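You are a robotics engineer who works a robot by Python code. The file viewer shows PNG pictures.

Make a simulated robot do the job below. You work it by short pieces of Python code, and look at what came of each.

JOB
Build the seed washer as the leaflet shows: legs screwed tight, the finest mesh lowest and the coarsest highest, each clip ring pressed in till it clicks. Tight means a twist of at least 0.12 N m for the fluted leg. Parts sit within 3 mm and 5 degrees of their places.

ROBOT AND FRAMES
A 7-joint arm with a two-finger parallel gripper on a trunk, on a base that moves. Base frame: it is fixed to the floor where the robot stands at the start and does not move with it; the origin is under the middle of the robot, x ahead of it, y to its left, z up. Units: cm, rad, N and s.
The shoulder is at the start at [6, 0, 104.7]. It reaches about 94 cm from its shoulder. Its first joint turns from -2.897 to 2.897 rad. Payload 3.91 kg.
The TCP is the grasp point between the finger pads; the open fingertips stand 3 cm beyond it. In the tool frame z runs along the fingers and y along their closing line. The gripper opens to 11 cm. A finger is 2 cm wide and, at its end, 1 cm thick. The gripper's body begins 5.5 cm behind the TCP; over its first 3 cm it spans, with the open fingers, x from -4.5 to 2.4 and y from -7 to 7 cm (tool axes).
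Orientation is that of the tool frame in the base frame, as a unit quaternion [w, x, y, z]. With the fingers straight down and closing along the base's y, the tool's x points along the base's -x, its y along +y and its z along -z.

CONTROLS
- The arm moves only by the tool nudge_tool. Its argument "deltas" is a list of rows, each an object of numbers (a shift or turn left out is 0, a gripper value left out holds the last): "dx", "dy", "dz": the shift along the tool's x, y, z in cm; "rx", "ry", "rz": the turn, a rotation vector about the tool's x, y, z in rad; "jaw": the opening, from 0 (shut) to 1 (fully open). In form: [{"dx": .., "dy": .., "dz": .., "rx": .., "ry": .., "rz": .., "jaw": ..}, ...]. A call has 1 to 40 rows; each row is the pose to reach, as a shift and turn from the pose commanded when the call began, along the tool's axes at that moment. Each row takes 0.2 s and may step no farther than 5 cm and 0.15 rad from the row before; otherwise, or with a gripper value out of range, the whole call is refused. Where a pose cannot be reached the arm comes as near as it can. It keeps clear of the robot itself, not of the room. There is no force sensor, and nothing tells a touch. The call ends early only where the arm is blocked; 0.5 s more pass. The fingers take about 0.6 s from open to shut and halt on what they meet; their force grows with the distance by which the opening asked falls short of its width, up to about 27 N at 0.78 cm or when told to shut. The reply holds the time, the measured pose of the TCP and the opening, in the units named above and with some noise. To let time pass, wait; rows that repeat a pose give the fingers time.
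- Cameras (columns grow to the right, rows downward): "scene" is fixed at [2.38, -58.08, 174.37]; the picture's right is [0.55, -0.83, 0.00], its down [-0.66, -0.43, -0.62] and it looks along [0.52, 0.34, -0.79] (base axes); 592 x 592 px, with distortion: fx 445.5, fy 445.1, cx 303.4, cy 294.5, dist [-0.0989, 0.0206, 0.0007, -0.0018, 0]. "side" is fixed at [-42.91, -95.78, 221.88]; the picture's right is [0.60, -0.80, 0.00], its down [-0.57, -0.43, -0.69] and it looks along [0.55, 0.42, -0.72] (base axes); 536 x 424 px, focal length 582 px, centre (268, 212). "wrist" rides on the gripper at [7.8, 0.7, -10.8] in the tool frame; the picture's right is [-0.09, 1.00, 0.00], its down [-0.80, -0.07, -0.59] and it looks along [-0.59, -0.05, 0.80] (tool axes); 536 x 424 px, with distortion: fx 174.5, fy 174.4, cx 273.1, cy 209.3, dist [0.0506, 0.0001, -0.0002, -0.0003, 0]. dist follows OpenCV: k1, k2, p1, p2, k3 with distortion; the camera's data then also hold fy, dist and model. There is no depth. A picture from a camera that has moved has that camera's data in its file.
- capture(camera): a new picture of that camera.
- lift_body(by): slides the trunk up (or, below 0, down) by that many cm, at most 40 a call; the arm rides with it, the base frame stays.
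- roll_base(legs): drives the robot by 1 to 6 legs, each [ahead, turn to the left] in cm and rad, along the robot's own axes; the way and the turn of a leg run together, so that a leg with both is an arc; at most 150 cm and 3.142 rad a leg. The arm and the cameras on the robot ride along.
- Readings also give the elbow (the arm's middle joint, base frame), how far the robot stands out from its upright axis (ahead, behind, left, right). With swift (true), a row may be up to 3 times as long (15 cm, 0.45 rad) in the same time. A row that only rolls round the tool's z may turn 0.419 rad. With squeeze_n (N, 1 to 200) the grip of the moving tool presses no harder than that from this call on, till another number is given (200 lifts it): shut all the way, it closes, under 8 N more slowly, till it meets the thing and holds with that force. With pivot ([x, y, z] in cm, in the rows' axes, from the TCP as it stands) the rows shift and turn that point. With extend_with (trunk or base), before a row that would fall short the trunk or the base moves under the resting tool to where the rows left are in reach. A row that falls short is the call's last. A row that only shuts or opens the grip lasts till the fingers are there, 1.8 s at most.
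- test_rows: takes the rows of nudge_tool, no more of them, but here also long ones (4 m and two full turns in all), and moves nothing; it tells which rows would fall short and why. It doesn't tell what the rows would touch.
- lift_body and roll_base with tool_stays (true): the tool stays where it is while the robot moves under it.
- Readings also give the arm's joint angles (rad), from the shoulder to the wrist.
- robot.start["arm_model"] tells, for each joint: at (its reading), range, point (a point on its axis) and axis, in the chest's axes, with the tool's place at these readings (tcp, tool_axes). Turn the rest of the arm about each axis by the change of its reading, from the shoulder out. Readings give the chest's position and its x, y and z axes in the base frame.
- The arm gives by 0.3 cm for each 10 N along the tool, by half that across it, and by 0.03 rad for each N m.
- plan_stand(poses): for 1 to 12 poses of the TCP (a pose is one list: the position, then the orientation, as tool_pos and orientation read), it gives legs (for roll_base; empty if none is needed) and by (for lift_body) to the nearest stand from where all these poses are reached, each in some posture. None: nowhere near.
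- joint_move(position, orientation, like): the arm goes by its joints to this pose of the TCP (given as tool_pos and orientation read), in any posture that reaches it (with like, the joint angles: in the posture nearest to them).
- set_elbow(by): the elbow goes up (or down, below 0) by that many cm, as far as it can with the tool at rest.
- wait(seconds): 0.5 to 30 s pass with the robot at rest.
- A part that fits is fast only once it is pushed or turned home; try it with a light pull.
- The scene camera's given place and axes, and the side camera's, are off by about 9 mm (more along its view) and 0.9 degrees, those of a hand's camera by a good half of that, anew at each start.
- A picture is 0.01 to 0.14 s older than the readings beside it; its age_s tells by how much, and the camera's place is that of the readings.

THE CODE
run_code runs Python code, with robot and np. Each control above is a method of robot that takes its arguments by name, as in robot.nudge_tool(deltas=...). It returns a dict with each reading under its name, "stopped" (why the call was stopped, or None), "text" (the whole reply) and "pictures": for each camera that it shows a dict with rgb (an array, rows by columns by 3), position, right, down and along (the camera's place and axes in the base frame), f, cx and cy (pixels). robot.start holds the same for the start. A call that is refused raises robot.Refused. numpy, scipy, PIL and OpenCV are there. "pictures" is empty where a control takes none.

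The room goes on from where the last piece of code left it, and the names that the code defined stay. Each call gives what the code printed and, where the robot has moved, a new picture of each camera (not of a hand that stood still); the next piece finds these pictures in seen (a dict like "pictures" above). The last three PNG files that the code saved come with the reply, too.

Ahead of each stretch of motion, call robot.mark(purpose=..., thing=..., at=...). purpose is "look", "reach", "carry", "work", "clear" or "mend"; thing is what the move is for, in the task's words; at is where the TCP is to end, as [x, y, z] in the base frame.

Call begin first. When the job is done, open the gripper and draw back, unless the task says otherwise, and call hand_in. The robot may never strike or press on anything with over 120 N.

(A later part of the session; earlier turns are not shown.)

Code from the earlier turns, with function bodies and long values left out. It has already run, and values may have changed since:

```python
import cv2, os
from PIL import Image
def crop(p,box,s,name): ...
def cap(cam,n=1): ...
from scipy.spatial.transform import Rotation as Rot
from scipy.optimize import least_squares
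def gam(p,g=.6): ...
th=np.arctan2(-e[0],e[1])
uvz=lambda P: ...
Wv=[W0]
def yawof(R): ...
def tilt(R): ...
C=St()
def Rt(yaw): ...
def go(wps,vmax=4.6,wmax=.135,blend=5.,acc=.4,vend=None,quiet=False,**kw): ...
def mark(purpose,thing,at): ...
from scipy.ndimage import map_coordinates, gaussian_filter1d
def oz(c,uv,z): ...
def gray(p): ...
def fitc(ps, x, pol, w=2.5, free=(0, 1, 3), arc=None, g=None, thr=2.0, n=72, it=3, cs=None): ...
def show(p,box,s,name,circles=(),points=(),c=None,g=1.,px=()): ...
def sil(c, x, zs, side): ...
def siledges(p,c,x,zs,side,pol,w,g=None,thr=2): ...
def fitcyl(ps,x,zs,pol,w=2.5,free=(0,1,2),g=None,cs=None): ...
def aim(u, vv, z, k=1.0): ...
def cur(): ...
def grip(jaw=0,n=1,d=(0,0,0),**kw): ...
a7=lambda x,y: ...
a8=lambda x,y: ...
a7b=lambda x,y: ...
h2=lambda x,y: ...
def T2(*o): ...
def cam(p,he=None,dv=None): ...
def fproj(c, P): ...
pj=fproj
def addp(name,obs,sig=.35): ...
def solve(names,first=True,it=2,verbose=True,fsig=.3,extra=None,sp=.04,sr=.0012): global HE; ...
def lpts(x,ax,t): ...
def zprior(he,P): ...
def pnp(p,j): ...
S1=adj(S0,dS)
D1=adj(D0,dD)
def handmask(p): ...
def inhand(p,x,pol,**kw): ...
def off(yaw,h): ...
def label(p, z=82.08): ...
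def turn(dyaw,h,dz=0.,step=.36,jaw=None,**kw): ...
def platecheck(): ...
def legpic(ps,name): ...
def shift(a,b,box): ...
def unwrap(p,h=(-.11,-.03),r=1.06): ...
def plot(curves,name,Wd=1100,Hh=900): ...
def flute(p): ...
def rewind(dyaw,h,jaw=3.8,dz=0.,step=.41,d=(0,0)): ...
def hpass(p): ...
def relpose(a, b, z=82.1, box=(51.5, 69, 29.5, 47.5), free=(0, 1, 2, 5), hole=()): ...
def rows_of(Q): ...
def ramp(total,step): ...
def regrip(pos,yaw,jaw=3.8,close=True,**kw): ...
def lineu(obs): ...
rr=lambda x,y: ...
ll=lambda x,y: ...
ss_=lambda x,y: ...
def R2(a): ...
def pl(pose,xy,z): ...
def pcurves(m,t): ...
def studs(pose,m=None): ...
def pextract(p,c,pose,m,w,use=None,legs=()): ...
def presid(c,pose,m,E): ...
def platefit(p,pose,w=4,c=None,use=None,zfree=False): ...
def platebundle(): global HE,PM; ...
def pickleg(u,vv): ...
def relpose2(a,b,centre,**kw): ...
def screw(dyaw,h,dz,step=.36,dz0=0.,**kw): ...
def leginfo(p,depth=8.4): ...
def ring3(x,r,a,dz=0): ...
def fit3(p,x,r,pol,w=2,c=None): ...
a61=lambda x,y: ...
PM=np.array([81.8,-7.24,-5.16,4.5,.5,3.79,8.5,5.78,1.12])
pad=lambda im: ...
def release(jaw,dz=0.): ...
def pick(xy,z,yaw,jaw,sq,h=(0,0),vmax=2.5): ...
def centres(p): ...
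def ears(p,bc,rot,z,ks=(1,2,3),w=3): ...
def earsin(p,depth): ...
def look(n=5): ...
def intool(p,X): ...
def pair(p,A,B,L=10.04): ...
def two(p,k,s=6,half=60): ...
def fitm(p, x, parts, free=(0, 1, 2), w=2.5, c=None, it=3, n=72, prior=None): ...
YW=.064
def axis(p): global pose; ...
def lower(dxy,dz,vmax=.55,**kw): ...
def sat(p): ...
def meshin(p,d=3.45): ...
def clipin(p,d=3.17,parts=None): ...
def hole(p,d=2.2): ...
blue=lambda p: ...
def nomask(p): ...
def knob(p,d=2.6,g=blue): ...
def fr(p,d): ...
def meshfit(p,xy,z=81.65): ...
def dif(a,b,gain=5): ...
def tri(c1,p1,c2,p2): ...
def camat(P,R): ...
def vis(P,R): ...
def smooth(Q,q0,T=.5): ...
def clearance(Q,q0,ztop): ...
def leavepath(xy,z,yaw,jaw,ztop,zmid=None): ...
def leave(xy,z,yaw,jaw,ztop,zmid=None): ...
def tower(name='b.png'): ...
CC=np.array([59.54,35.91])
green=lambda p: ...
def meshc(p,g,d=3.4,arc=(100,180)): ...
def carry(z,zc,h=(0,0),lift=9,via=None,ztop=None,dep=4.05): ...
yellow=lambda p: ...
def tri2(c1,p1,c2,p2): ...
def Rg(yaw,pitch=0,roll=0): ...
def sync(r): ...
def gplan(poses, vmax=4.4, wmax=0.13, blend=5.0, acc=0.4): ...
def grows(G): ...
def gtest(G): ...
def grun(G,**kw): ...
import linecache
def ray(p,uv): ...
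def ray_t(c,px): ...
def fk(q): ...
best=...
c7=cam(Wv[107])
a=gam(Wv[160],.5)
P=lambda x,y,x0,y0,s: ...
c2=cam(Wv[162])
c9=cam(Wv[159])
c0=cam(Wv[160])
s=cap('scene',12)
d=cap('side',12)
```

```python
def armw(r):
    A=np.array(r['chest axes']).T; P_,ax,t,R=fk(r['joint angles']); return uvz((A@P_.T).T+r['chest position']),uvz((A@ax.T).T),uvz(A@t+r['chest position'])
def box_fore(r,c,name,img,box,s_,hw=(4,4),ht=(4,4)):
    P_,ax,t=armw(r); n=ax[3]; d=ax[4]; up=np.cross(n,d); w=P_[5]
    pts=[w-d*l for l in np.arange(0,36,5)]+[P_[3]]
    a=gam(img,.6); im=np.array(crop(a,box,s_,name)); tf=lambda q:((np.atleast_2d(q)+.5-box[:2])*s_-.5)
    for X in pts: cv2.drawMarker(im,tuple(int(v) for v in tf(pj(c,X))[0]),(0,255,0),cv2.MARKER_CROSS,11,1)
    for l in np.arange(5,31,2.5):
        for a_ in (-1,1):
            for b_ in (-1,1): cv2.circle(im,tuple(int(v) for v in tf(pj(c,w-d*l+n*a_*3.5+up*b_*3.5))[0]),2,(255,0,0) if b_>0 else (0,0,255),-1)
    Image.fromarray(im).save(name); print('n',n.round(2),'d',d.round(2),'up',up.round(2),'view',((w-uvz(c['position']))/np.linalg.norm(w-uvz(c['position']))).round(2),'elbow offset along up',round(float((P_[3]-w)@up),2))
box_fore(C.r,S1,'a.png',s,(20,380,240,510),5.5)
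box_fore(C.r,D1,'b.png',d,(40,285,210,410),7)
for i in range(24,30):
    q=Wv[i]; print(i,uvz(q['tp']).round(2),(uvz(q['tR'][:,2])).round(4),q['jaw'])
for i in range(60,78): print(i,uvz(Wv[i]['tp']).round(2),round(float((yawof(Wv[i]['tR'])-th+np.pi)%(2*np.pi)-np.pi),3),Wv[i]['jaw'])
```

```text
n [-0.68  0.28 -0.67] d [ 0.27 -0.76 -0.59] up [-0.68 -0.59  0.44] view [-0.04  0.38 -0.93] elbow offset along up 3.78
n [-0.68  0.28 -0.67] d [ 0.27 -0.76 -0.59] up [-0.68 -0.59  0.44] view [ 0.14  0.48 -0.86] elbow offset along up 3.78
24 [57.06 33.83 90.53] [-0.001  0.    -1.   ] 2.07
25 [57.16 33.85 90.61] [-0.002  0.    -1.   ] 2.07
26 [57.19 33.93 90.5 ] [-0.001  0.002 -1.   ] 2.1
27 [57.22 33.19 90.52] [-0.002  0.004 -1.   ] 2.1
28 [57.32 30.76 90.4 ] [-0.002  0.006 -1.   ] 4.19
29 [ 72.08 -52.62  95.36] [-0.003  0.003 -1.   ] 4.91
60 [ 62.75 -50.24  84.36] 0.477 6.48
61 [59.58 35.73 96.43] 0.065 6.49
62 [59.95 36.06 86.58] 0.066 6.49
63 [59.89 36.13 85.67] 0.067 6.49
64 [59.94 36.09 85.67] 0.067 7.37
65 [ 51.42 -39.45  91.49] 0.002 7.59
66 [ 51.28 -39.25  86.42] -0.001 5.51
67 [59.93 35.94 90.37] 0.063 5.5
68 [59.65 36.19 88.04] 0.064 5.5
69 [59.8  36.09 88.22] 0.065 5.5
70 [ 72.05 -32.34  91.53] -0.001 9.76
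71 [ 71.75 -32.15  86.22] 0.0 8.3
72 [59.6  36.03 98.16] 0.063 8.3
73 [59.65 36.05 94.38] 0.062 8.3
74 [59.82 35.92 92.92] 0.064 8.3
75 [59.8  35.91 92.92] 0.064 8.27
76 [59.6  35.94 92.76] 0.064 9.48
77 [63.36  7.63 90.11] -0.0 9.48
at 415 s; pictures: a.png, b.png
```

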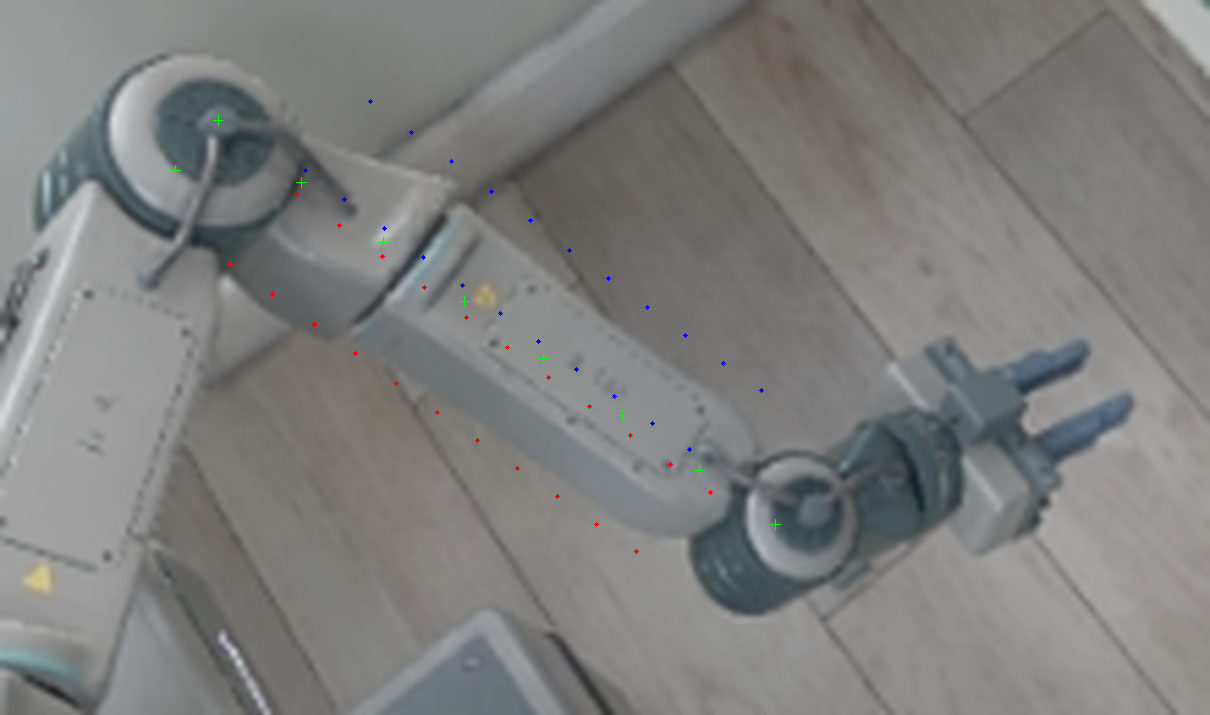

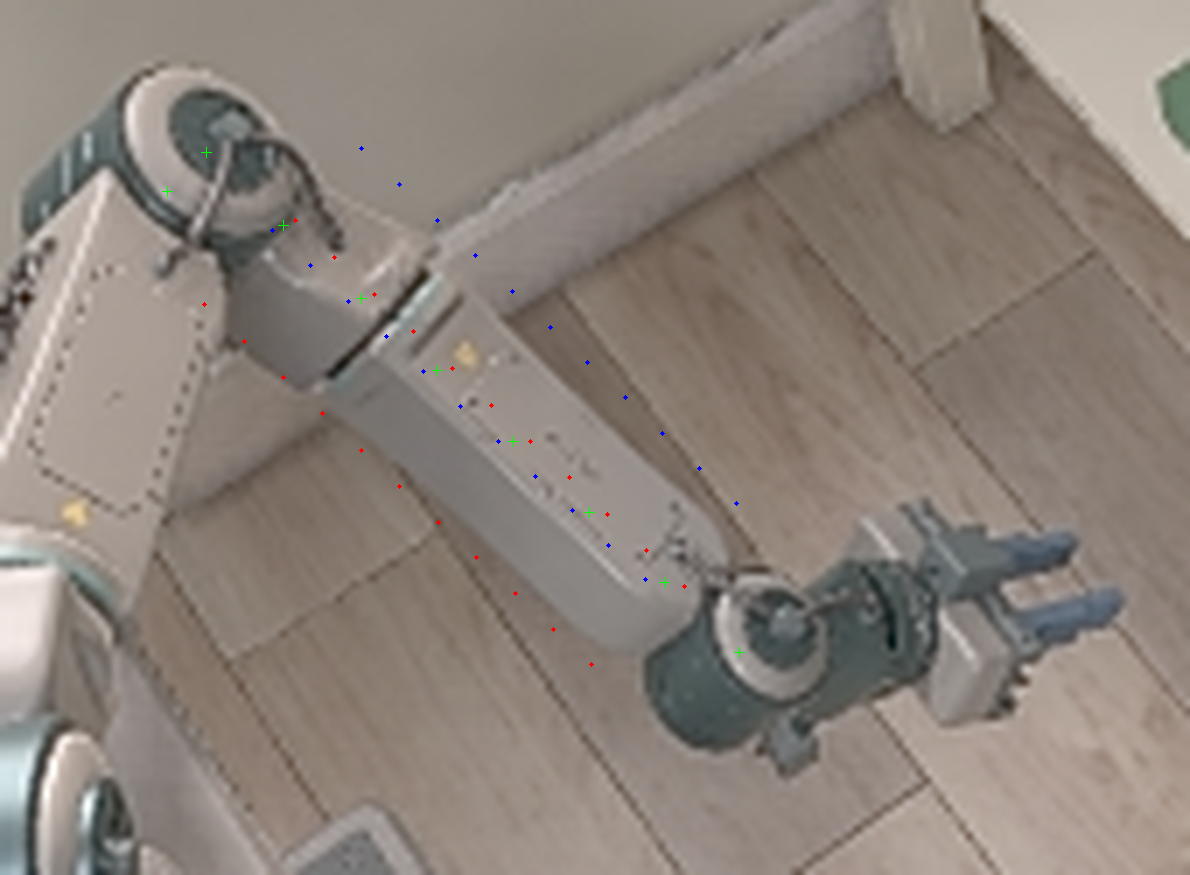

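```python
SH_U,SH_Z=46.8,22.3
def fore_clear(P_,ax,hw=2.9):
    # least distance between the forearm's box and the shelf's lower front edge (negative: inside)
    d=ax[4]; n=ax[5]; up=np.cross(n,d); w=P_[5]; best=99
    for l in np.arange(3,30,.5):
        h=hw if l<23.5 else hw+.7
        for a_ in (-1,0,1):
            for b_ in (-1,0,1):
                X=w-d*l+n*a_*h+up*b_*h; du=SH_U-X[0]; dz=max(SH_Z-X[2],X[2]-SH_Z-2.5)
                best=min(best,np.hypot(du,dz) if du>0 and dz>0 else max(du,dz))
    return round(float(best),2)
def armq(q,base,head,zc):
    A=Rot.from_rotvec([0,0,head]).as_matrix(); P_,ax,t,R=fk(q); o=np.r_[base,zc]
    return P_@A.T+o,ax@A.T,A@t+o,A@R
for q2 in (2.059,2.03,2.0):
    for zw in (8.5,10.5,12.5):
        q4=least_squares(lambda y:armq([0,q2,0,y[0],0,0,0],(0,0),0,55.6)[0][5][2]-zw,[.4]).x[0]
        for psi in (.25,):
            P_,ax,_,_=armq([0,q2,0,q4,0,0,0],(0,0),psi,55.6); sh=0
            while fore_clear(P_+[sh-20,0,0],ax)>0: sh+=.1
            print('q2',q2,'zw',zw,'q4 %.3f'%q4,'radius %.1f'%np.hypot(*(P_[5]-P_[1])[:2]),'wrist u at touch %.1f'%(P_[5][0]+sh-20))
r=C.r; print(r['text'])
```

```text
q2 2.059 zw 8.5 q4 0.448 radius 55.6 wrist u at touch 52.5
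q2 2.059 zw 10.5 q4 0.368 radius 57.6 wrist u at touch 52.6
q2 2.059 zw 12.5 q4 0.293 radius 59.3 wrist u at touch 51.7
q2 2.03 zw 8.5 q4 0.517 radius 55.1 wrist u at touch 51.9
q2 2.03 zw 10.5 q4 0.433 radius 57.3 wrist u at touch 51.8
q2 2.03 zw 12.5 q4 0.356 radius 59.1 wrist u at touch 51.4
q2 2.0 zw 8.5 q4 0.591 radius 54.5 wrist u at touch 51.1
q2 2.0 zw 10.5 q4 0.503 radius 56.9 wrist u at touch 51.4
q2 2.0 zw 12.5 q4 0.423 radius 58.9 wrist u at touch 50.8
t: 415.1
tool_pos: [25.54, -9.28, 30.14]
orientation: [0.453, 0.104, 0.884, -0.055]
opening: 3.25
joint angles: [-1.021, 1.724, -0.75, 2.0, 0.199, -0.965, 1.164]
elbow: [3.12, 21.12, 64.41]
trunk travel left (down, up): [-17.2, 43.8]
robot x, y, heading: [-30.47, -2.37, -0.22]
stands out: [59.1, 25.0, 38.5, 25.8]
chest position: [-30.32, -2.51, 72.95]
chest axes: [[0.976, -0.2178, -0.0001], [0.2178, 0.976, -0.0002], [0.0001, 0.0002, 1.0]]
at 415 s; pictures: none, as the robot has not moved
```

```python
r=C.r; sh=armw(r)[0][1]; dz=r['chest position'][2]-55.65; print(sh,dz)
for rad in (55,56,56.8,57.3,57.8,58.5):
    psi=.25; w=np.r_[sh[:2]+rad*np.array([np.cos(psi),np.sin(psi)]),10.5+dz]; R=Rg(psi,1.40,np.pi/2); tcp=w+20.5*uvz(R[:,2])
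    G=gplan([(tcp-[14,3.5,-3],R,None),(tcp,R,None)],blend=3); print(rad,len(G),robot.test_rows(deltas=grows(G))['text'][:170])
```

```text
[-22.911  -9.388  72.959] 17.300000000000004
55 17 every row is in reach
56 17 every row is in reach
56.8 17 every row is in reach
57.3 17 every row is in reach
57.8 17 every row is in reach
58.5 17 would fall short: row 17 (row 17: joint 2 at its end (1 is at the shoulder); short by 0.4 cm and 0.0 rad; the last pose is in reach with the trunk moved by -10.0 cm; with
at 415 s; pictures: scene, wrist, side
```

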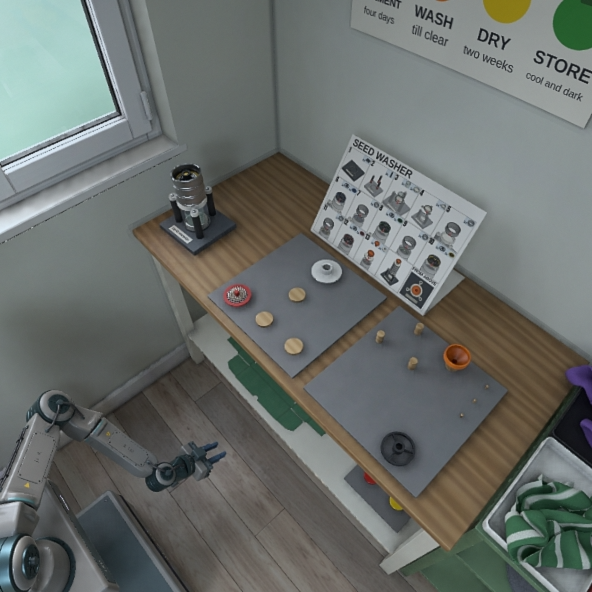

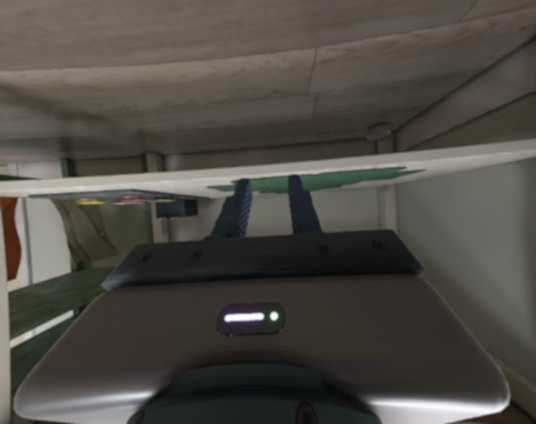

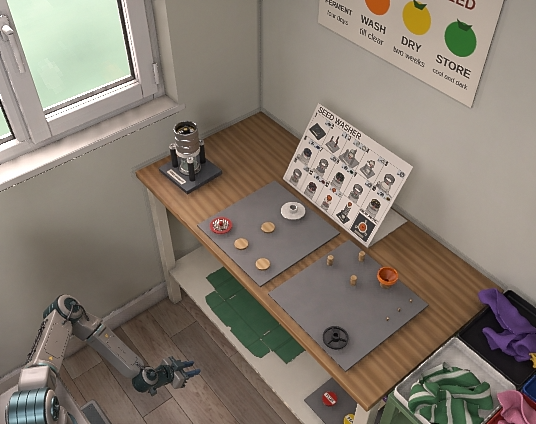

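```python
mark('mend','fallen frame',(46,21,7.5))
sync(robot.lift_body(by=-17.2)); sh=armw(C.r)[0][1]
psi=.40; w=np.r_[sh[:2]+56.3*np.array([np.cos(psi),np.sin(psi)]),10.5]; R=Rg(psi,1.43,np.pi/2); tcp=w+20.5*uvz(R[:,2]); print(tcp)
G=gplan([((35,14,13),R,None),(tcp,R,None)],blend=5,vmax=3.5); t=robot.test_rows(deltas=grows(G))['text']; print(t)
if 'every row' in t:
    grun(G); p=look(40); P_,ax,_=armw(C.r); print(P_.round(1),fore_clear(P_,ax))
    Image.fromarray(gam(p,.5)).resize((1340,1060),Image.LANCZOS).save('a.png')
```

```text
t 417.9 stopped None tcp [27.  -3.1 13. ] robot [-29.1  -9.4   0. ] 0.014 elbow [-1.7 21.5 47.2] chest z 55.5 q [-1.023, 1.719, -0.754, 2.007, 0.194, -0.969, 1.168]
[47.683 20.389  7.623]
every row is in reach
t 421.9 stopped None tcp [47.6 20.3  7.6] robot [-29.1  -9.4   0. ] 0.014 elbow [ 7.1  5.4 37.2] chest z 55.5 q [-0.483, 1.979, -0.283, 0.585, 0.232, -0.838, 1.707]
err [-0.118 -0.064 -0.033] 0.006 open 3.25
view 163
[[-22.9  -9.4  39.5]
 [-22.9  -9.4  55.5]
 [-13.7  -4.4  51. ]
 [  7.    5.6  37.1]
 [ 15.6   9.3  29.9]
 [ 29.   12.4  10.4]
 [ 35.4  15.1   9.5]] 17.85
at 422 s; pictures: scene, wrist, side, a.png
```

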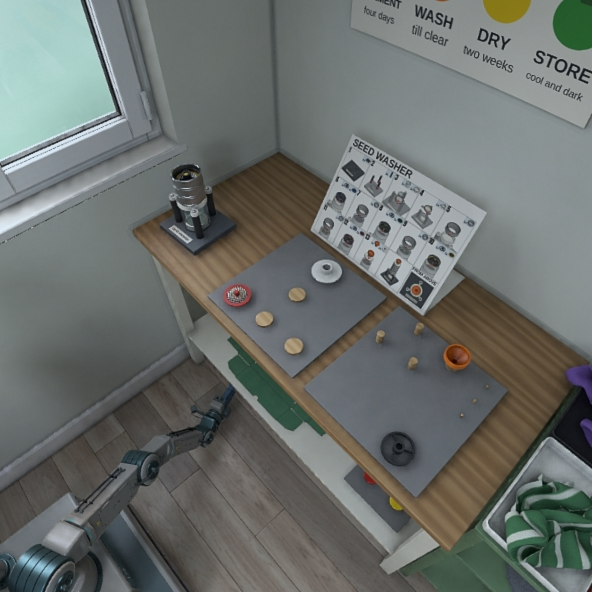

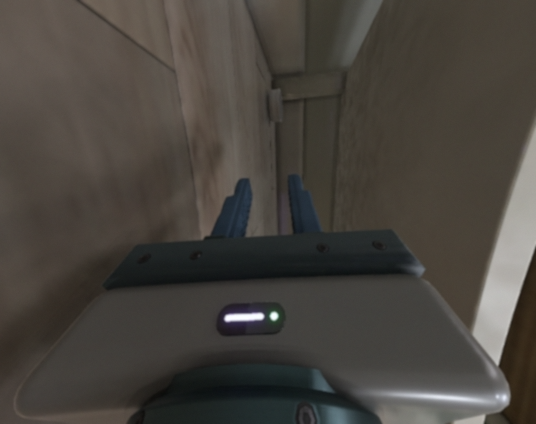

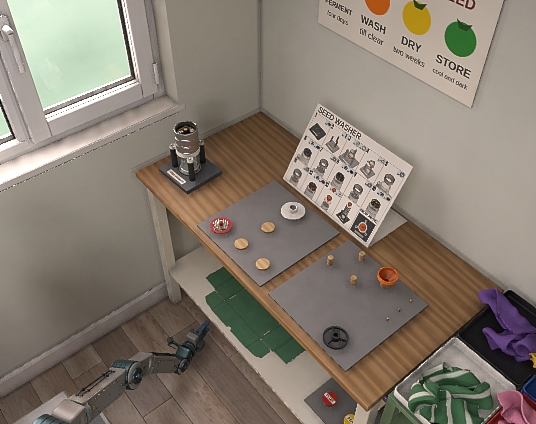

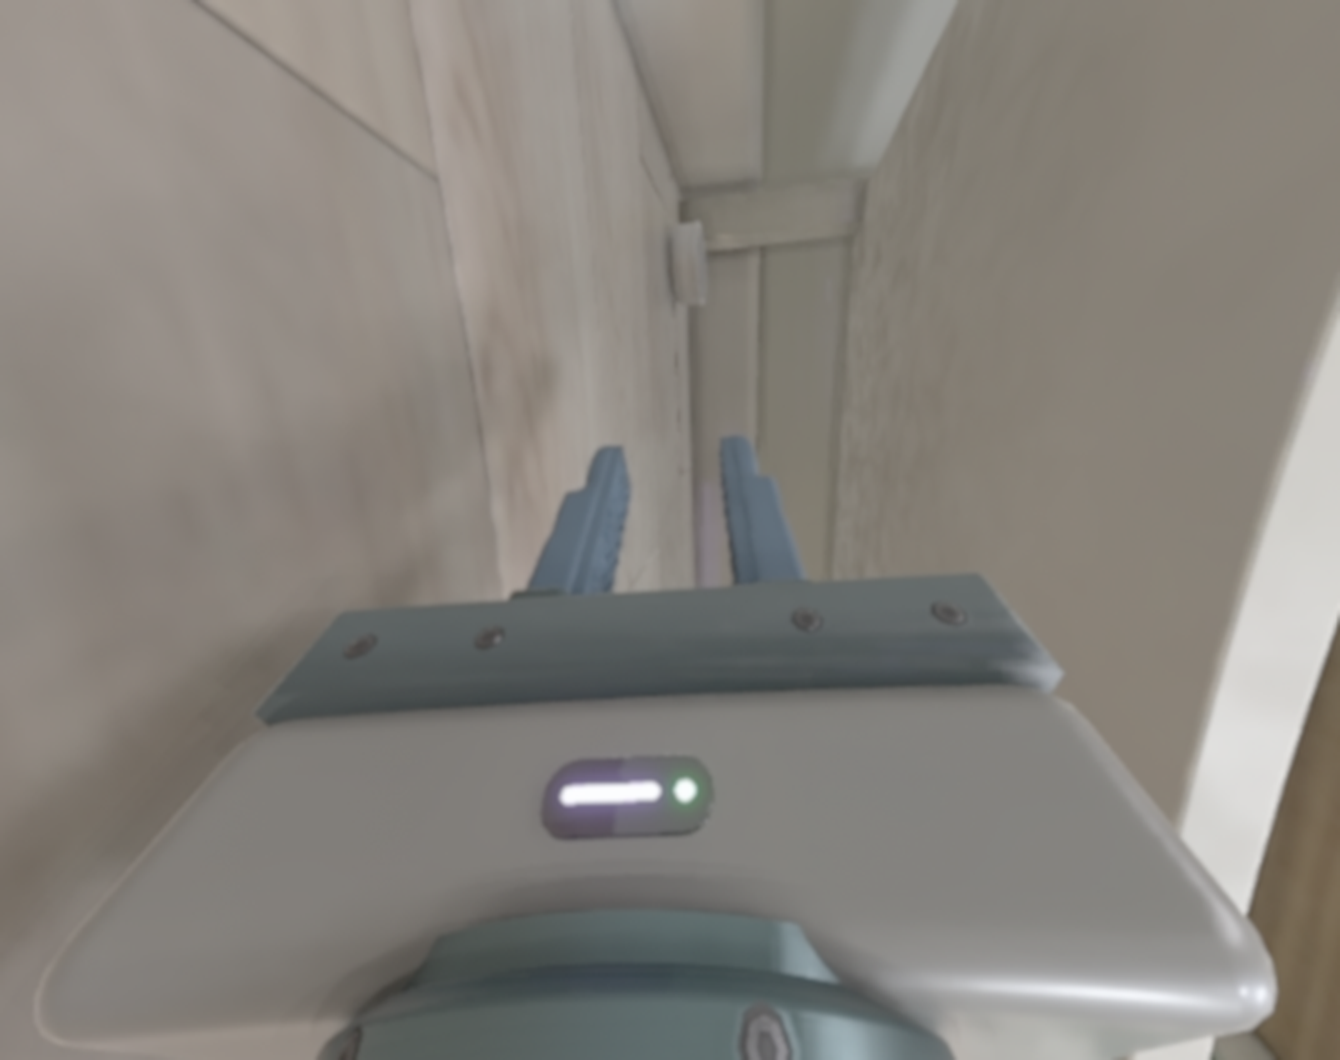

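```python
p=Wv[163]; c=cam(p); print(uvz(c['position']))
a=gam(p,.5).astype(float)[75:135,255:300]; a=np.clip((a-a.min())/(a.max()-a.min())*255,0,255)
Image.fromarray(a.astype(np.uint8)).resize((720,960),Image.BICUBIC).rotate(90,expand=True).save('a.png')
print('two-view',fitc([Wv[162],Wv[163]],(93.3,40,3.15,3.85),2,free=(0,1),w=2,thr=.3),fitc.q)
# silhouette width
g=gray(p)
for col in (273,275,277):
    pr=g[80:130,col]; d_=gaussian_filter1d(pr,.6,order=1); print(col,80+np.argmax(d_[:20]),80+30+np.argmin(d_[30:]),d_.round(1)[5:14],d_.round(1)[37:46])
for px in ((536,116),(505,202),(488,260),(474,330)):
    o,d_=ray_t(c,px); print('shelf lower edge',[(o+d_*(z-o[2])/d_[2]).round(1) for z in (22.0,22.6)])
```

```text
[35.04  23.299 10.179]
two-view [93.201 39.727  3.15   3.85 ] (139, 0.32)
273 89 114 [-0.4 -0.3  2.7 11.3 16.9 11.   2.1 -0.8 -0.6] [-0.8 -0.2  0.6  2.2  3.9  3.7  1.8  0.2  0. ]
275 89 121 [-0.2 -0.6  3.  11.9 15.   8.   1.  -1.3 -1.4] [-0.  -0.  -0.3 -2.1 -4.4 -4.2 -1.7 -0.2  0. ]
277 88 121 [-0.4  0.1  5.  11.4 10.8  3.9 -0.4 -0.7 -0. ] [ 0.5  1.2  0.4 -2.6 -6.7 -6.6 -2.6 -0.4 -0.3]
shelf lower edge [array([48.2, 25.1, 22. ]), array([48.9, 25.2, 22.6])]
shelf lower edge [array([48.2, 20.5, 22. ]), array([48.9, 20.4, 22.6])]
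shelf lower edge [array([48.2, 16.6, 22. ]), array([48.8, 16.3, 22.6])]
shelf lower edge [array([47.9, 11.4, 22. ]), array([48.6, 10.8, 22.6])]
at 422 s; pictures: a.png
```

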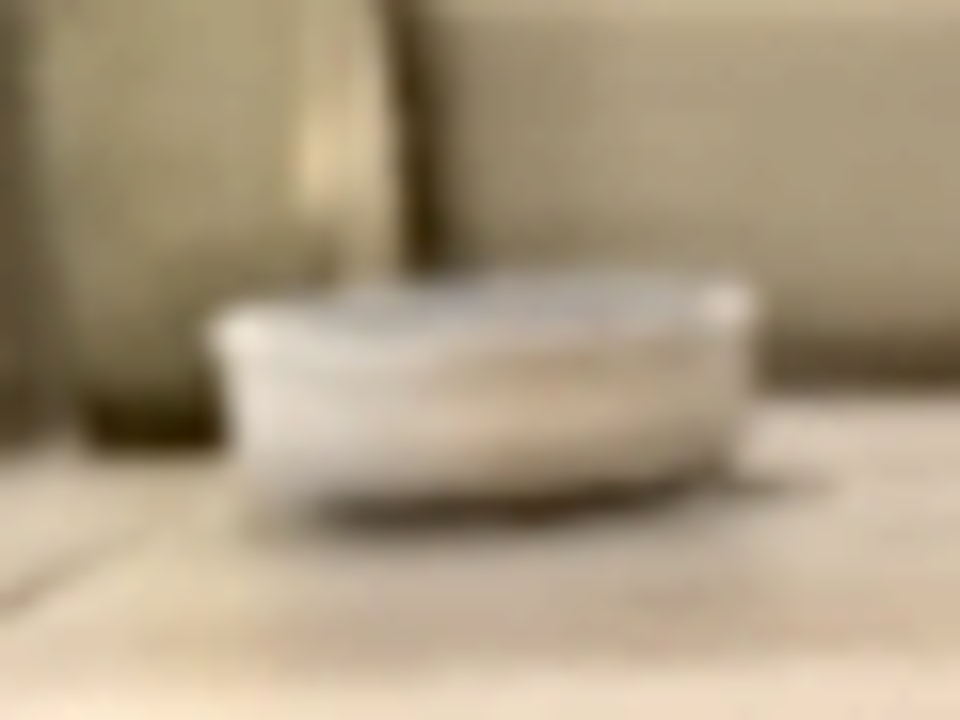

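```python
SH_U,SH_Z=48.0,21.95; FRA=np.array([93.2,39.7])
d1,d2=ray(c,[(276,88.6),(276,121.5)]); print('range from width',4.12/np.sin(np.arccos(d1@d2)/2),'expected',np.linalg.norm(np.r_[FRA,2.5]-uvz(c['position'])))
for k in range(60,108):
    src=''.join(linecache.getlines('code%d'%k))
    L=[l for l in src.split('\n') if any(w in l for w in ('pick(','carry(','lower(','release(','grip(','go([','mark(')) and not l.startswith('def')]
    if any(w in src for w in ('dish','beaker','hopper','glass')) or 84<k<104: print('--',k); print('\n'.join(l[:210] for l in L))
```

```text
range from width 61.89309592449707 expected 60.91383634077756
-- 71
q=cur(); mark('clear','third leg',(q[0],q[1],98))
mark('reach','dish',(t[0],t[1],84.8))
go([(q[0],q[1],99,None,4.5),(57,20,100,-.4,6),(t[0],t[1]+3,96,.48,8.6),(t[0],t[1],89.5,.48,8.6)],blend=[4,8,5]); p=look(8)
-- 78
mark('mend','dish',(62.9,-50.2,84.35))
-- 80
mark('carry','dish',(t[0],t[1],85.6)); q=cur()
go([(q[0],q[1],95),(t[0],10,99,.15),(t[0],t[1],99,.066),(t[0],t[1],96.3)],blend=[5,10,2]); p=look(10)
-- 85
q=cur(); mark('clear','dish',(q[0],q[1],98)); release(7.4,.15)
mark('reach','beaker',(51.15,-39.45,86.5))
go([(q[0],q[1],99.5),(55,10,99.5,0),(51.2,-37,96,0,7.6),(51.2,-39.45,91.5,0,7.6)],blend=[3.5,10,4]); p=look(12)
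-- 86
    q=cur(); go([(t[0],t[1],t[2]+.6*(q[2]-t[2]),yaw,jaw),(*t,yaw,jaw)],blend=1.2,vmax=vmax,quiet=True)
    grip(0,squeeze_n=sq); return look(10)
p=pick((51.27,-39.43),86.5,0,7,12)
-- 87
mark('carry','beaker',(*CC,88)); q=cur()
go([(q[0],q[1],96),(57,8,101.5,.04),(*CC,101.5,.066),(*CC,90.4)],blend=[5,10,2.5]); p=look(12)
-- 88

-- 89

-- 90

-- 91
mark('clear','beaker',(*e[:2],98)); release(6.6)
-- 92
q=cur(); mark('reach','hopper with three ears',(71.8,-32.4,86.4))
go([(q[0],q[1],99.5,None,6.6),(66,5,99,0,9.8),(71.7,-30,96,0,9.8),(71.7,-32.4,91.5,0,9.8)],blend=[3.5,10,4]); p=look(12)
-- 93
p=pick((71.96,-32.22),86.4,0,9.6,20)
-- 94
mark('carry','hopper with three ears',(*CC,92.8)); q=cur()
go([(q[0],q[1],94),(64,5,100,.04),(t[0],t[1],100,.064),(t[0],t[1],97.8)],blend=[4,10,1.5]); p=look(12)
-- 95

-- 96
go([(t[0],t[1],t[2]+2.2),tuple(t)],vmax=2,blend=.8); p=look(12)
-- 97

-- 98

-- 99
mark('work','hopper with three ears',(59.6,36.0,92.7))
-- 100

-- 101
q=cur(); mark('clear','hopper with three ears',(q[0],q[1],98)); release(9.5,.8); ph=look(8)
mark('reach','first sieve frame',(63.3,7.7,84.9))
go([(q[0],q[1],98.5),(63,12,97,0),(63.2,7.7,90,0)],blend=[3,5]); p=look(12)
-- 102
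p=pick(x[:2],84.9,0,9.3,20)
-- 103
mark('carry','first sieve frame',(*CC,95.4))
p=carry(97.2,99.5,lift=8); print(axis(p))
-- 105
at 422 s; pictures: none, as the robot has not moved
```

```python
import inspect
names=[k for k,v in globals().items() if callable(v) and not k.startswith('_') and getattr(v,'__module__',None) in (None,'__main__','builtins') ]
from PIL import Image
for c_ in ['scene','side','wrist']:
    p_=robot.capture(camera=c_)['pictures'][c_]
    Image.fromarray(p_['rgb']).resize((p_['rgb'].shape[1]*2,p_['rgb'].shape[0]*2),Image.LANCZOS).save(f'now_{c_}.png')
print(robot.start['arm_model'])
print(robot.start['text'][:3000])
```

```text
{'at': [0.17488, -0.15708, -0.81088, 2.27155, -0.13683, 0.98314, -0.90338], 'range': [[-2.86234, 2.86234], [-1.46608, 2.05949], [-2.56563, 2.56563], [0.03491, 2.56563], [-2.86234, 2.86234], [-2.00713, 2.00713], [-3.00197, 3.00197]], 'point': [[6.0, 0.0, -15.99], [6.0, 0.0, 0.01], [4.25, 0.31, 11.27], [2.2, -2.11, 37.95], [8.85, -11.38, 34.85], [21.11, -26.94, 21.66], [21.11, -26.94, 14.66]], 'axis': [[0.0, 0.0, -1.0], [0.1741, 0.9847, 0.0], [-0.1541, 0.0272, 0.9877], [0.825, 0.5537, 0.1134], [0.515, -0.6537, -0.5544], [0.7855, 0.6189, 0.0], [-0.0001, 0.0, -1.0]], 'slides': [False, False, False, False, False, False, False], 'tcp': [21.11, -26.94, 1.16], 'tool_axes': [[-1.0, 0.0001, 0.0001], [0.0001, 1.0, 0.0], [-0.0001, 0.0, -1.0]]}
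t: 0.0
tool_pos: [21.11, -27.01, 105.84]
orientation: [0.0, 0.0, 1.0, 0.0]
opening: 11.01
joint angles: [0.175, -0.157, -0.812, 2.271, -0.136, 0.983, -0.904]
elbow: [1.95, -1.93, 142.55]
trunk travel left (down, up): [-49.2, 11.8]
robot x, y, heading: [0.22, 0.01, -0.001]
stands out: [26.8, 25.0, 25.8, 33.9]
chest position: [0.02, 0.06, 104.8]
chest axes: [[1.0, 0.0, 0.0], [0.0, 1.0, 0.0], [0.0, 0.0, 1.0]]
at 422 s; pictures: now_scene.png, now_side.png, now_wrist.png
```

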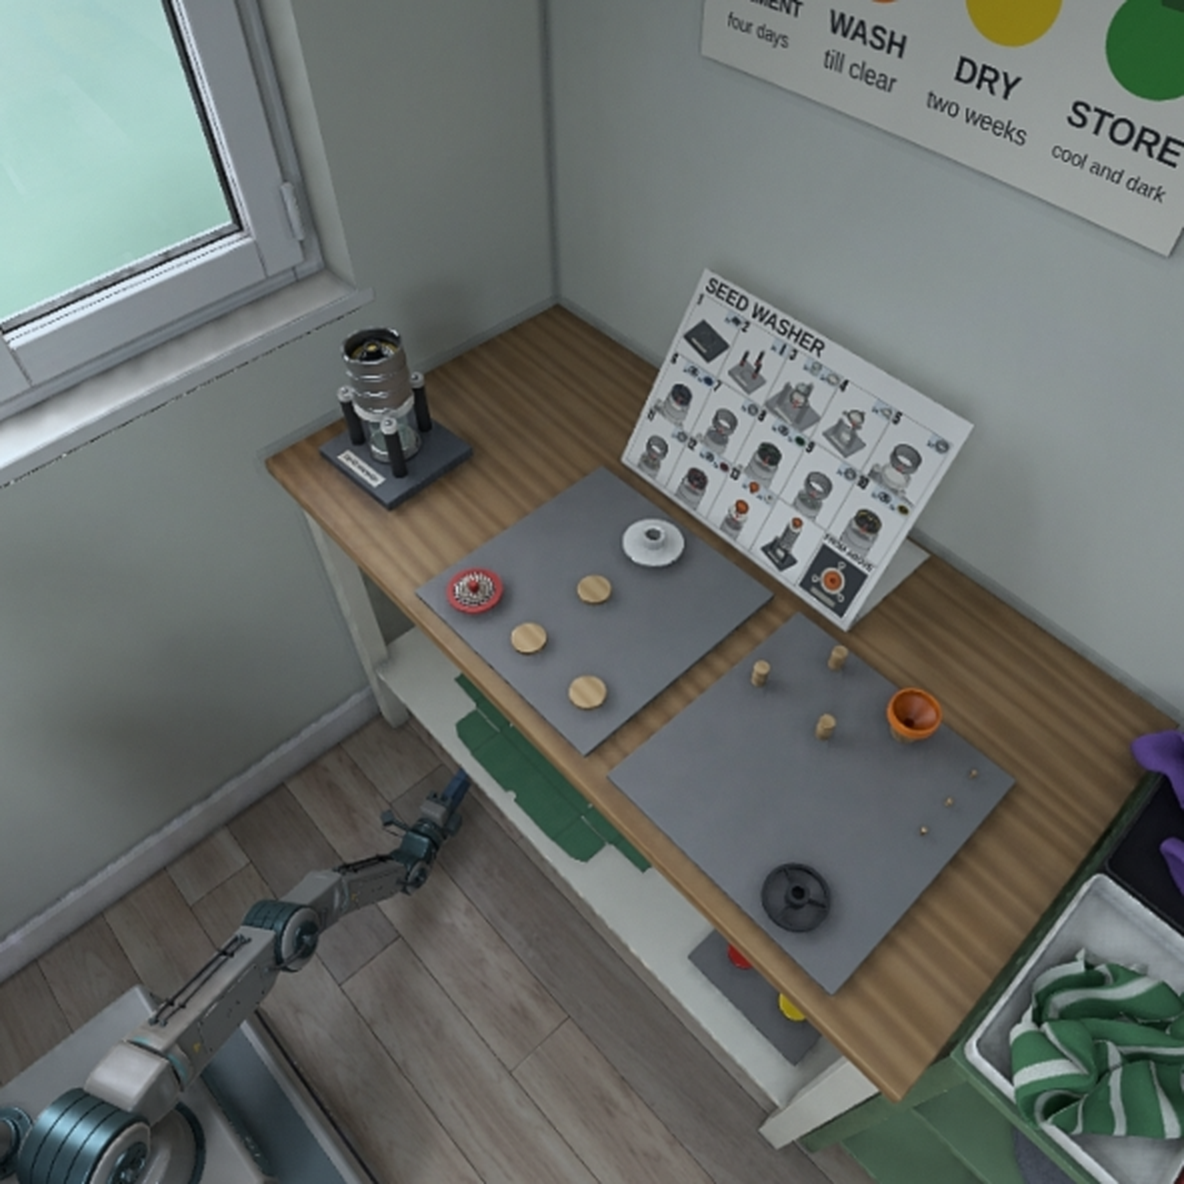

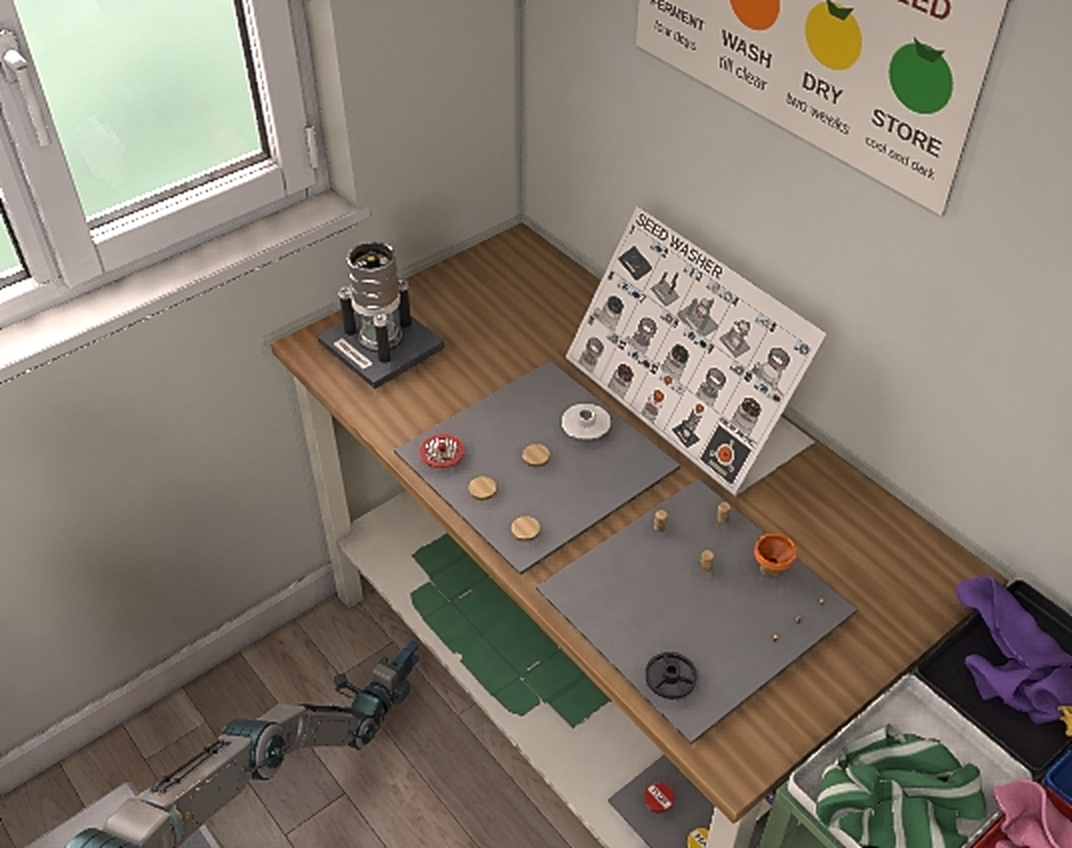

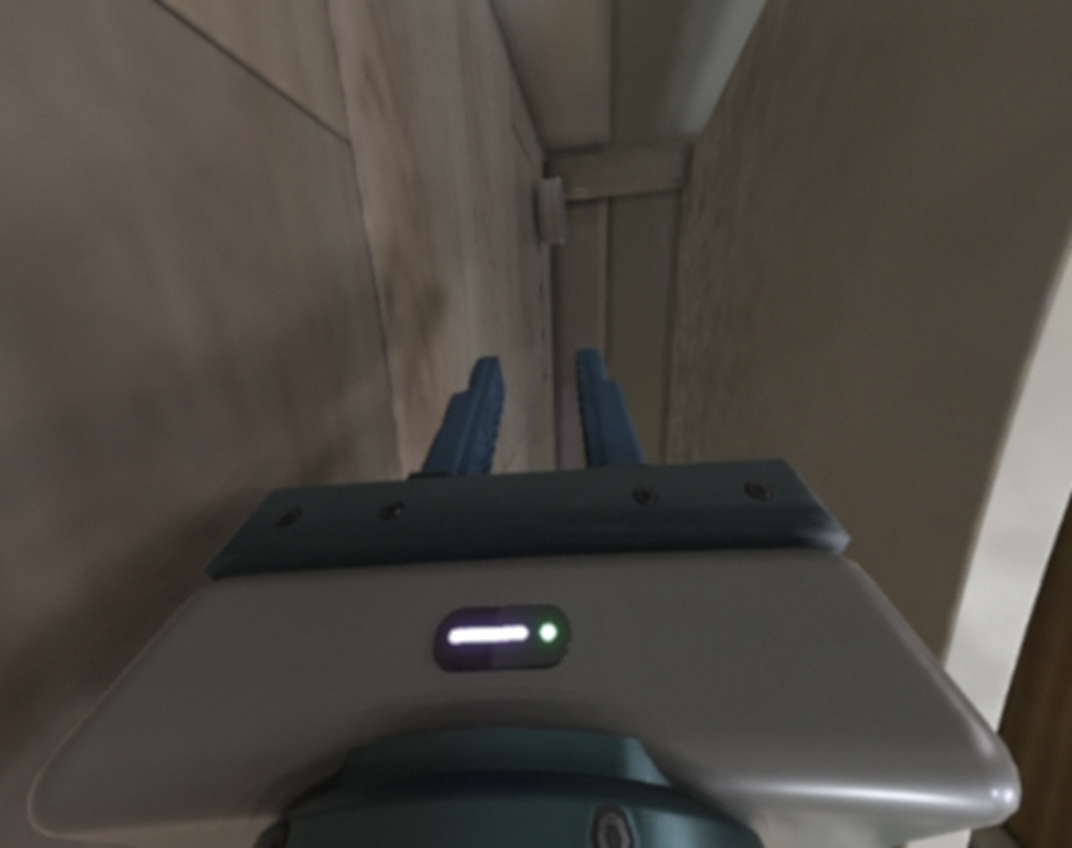

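```python
G=gplan([((33,16.5,11),Rg(.35,1.3,np.pi/2),4),((20,19,30),Rg(.25,.6,.7),7),((13.5,24,52),Rg(.064),9.4)],blend=[6,10])
gtest(G)
```

```text
20 every row is in reach
at 422 s; pictures: scene, wrist, side
```

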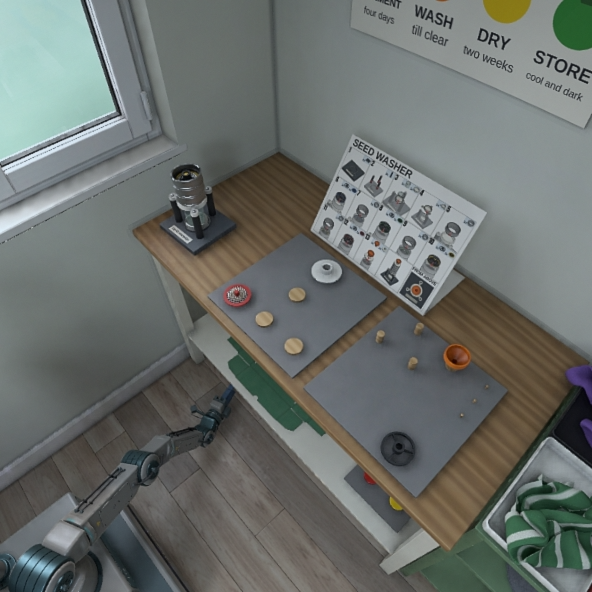

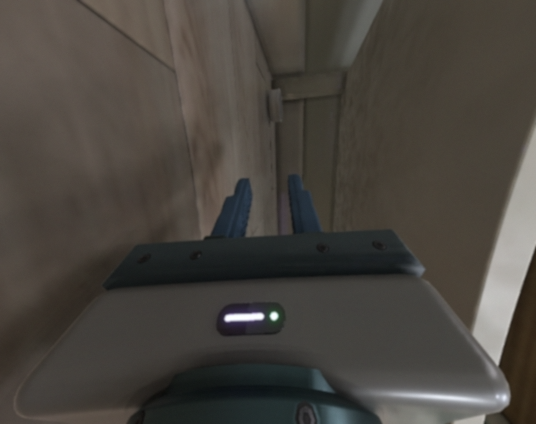

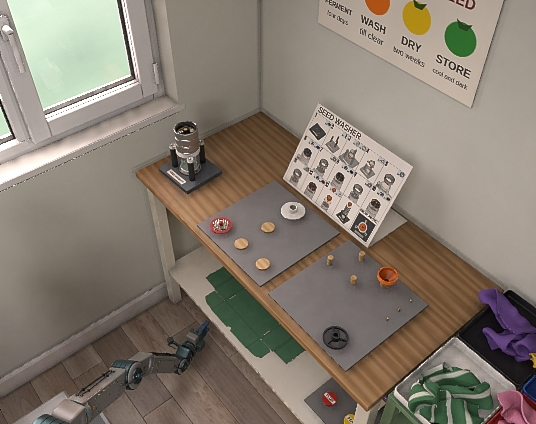

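```python
mark('mend','sieve stack, to free the plate as a hook for the fallen frame',(59.5,24,109))
grun(G)
r=robot.lift_body(by=40); sync(r)
r=robot.lift_body(by=112.7-r['chest position'][2]); sync(r)
print(tilt(C.R),yawof(C.R)-th)
assert C.m[2]>105
r=robot.roll_base(legs=[[46.1,0]]); sync(r)
C.yaw=.064; C.R=Rt(C.yaw); C.err=np.zeros(3)
print(r['text'])
p=look(10); print(axis(p))
```

```text
t 426.5 stopped None tcp [13.4 24.  51.8] robot [-29.1  -9.4   0. ] 0.014 elbow [-7.4  0.9 88.7] chest z 55.44 q [-0.511, 0.408, 0.276, 1.773, -0.129, 0.972, 0.791]
err [-0.068 -0.031 -0.154] 0.004 open 9.66
t 431.9 stopped None tcp [13.5 24.  91.8] robot [-29.1  -9.4   0. ] 0.014 elbow [ -7.    0.5 129. ] chest z 95.51 q [-0.494, 0.414, 0.297, 1.775, -0.14, 0.967, 0.799]
t 434.6 stopped None tcp [ 13.4  23.9 109. ] robot [-29.1  -9.4   0. ] 0.014 elbow [ -6.8   0.7 146.1] chest z 112.57 q [-0.494, 0.41, 0.297, 1.775, -0.14, 0.97, 0.799]
[0.002 0.004] 0.06078026456487853
t 437.5 stopped None tcp [ 60.   24.5 109.1] robot [17.4 -8.9  0. ] 0.01 elbow [ 39.1   1.  145.9] chest z 112.59 q [-0.494, 0.41, 0.297, 1.775, -0.138, 0.97, 0.799]
t: 437.5
tool_pos: [63.93, 9.96, 109.08]
orientation: [0.001, 0.088, 0.996, 0.003]
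opening: 9.38
joint angles: [-0.494, 0.41, 0.297, 1.775, -0.138, 0.97, 0.799]
elbow: [38.3, -8.14, 145.86]
trunk travel left (down, up): [-57.1, 3.9]
robot x, y, heading: [14.84, -12.64, -0.224]
stands out: [48.5, 25.3, 39.0, 25.8]
chest position: [14.96, -12.73, 112.59]
chest axes: [[0.9753, -0.221, 0.0002], [0.221, 0.9753, -0.0002], [-0.0001, 0.0002, 1.0]]
view 164
{'model': array([-0.433, 11.345, 27.487]), 'feet': array([-0.421, 11.294, 27.504]), 'ears': array([-0.486, 11.461, 17.977])}
at 437 s; pictures: scene, wrist, side
```

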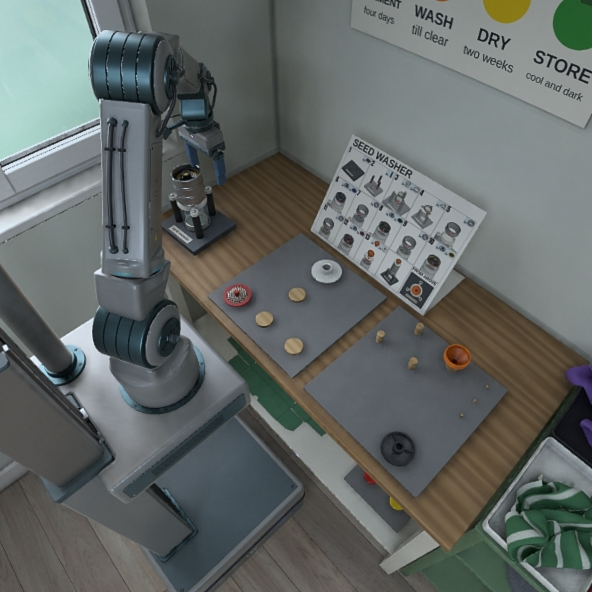

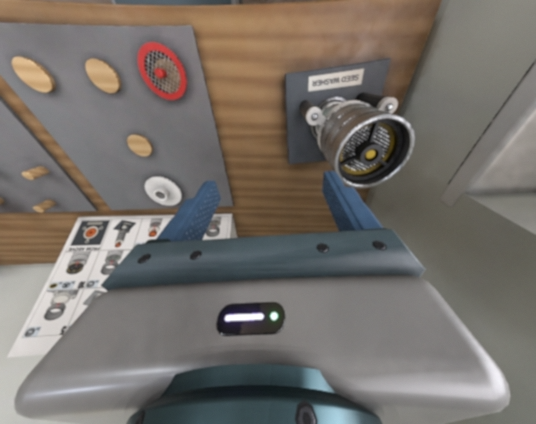

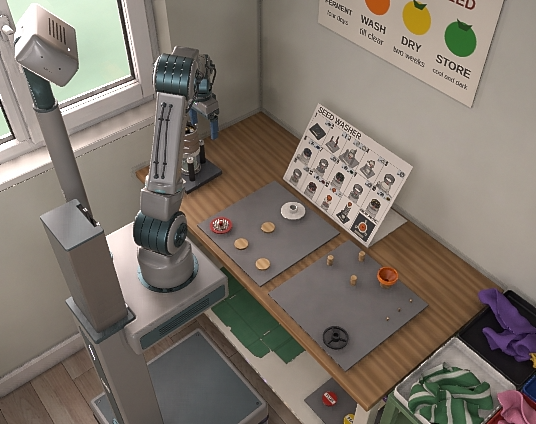

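```python
C.jaw=9.4
mark('mend','sieve stack',(*CC,96))
go([(CC[0],CC[1],108.3,YW,9.7),(CC[0],CC[1],104.3,YW,9.7)],blend=2.5,vmax=3.5)
p=look(12); print(axis(p)); print(fr(p,4.1))
show(p,(150,40,400,260),4,'a.png')
```

```text
t 439.1 at [ 59.728  35.852 104.39 ] err [ 0.188 -0.058  0.09 ] yaw 0.064 e -0.0055 tilt [0.004 0.005] open 9.76 q [-0.693, 0.663, 0.279, 1.497, -0.201, 1.004, 0.977] chest z 112.59
view 165
{'model': array([-0.031, -0.104, 22.668]), 'feet': array([-0.014, -0.089, 22.903]), 'ears': array([-0.081,  0.025, 13.069])}
(array([-0.146,  0.05 ,  4.217]), [(28, 0.04, 0.19), (32, -0.09, 0.49)])
at 439 s; pictures: scene, wrist, side, a.png
```

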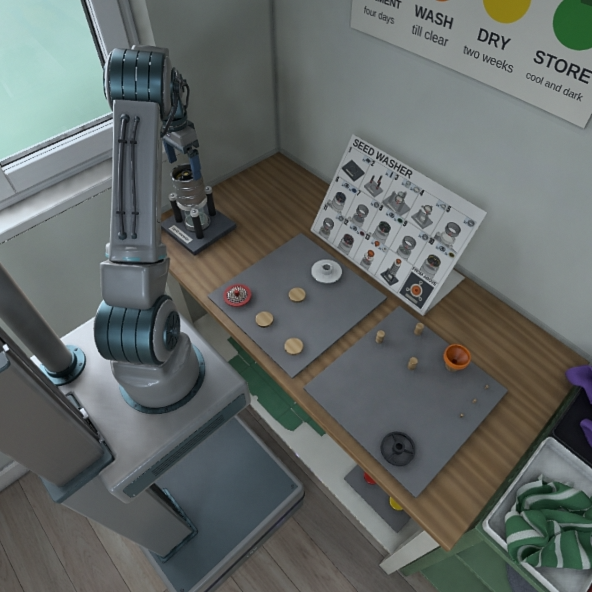

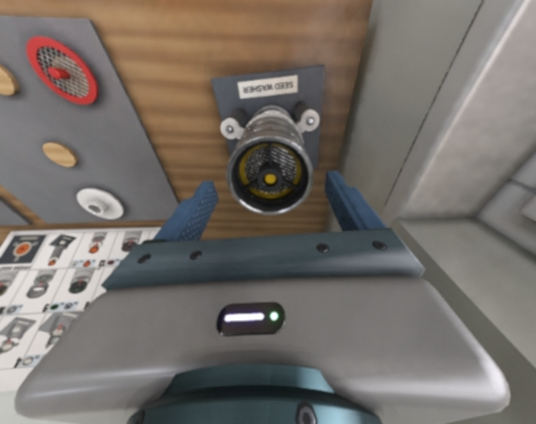

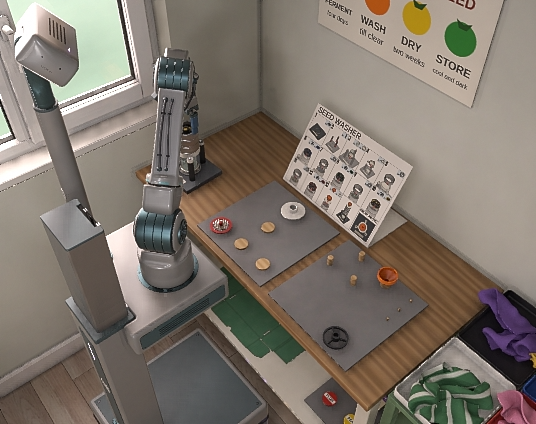

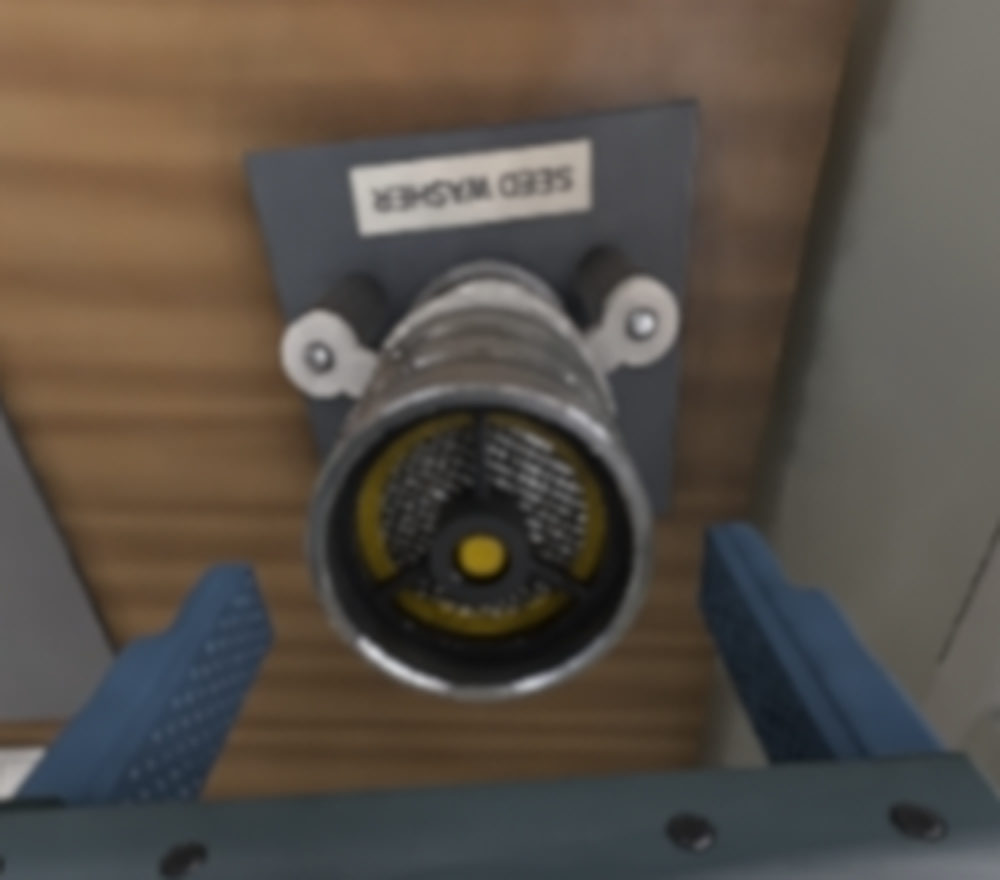

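```python
go([(CC[0]+.03,CC[1],95.95)],vmax=2.2)
grip(0,squeeze_n=20)
p0=look(8); print(fr(p0,-4.1)) if False else None
go([(None,None,98.2)],vmax=.9)
p=look(8)
s_=cap('scene',6); d_=cap('side',6)
a=np.array(crop(gam(s_,.8),(150,140,250,260),7,'a.png')); 
show(p,(130,20,420,280),3.5,'b.png')
```

```text
t 440.8 at [59.557 35.92  95.997] err [-0.013  0.01   0.047] yaw 0.064 e -0.0060 tilt [0.001 0.005] open 9.76 q [-0.716, 0.778, 0.244, 1.552, -0.23, 0.834, 1.0] chest z 112.59
t 441.5 at [59.659 36.04  95.981] err [0.089 0.13  0.031] yaw 0.064 e -0.0055 tilt [0.003 0.004] open 8.17 q [-0.716, 0.778, 0.244, 1.548, -0.229, 0.836, 1.0] chest z 112.59
view 166
t 442.8 at [59.611 35.983 98.265] err [0.041 0.073 0.065] yaw 0.064 e -0.0069 tilt [0.002 0.005] open 8.17 q [-0.712, 0.744, 0.251, 1.541, -0.218, 0.878, 0.991] chest z 112.59
view 167
at 443 s; pictures: scene, wrist, side, a.png, b.png
```

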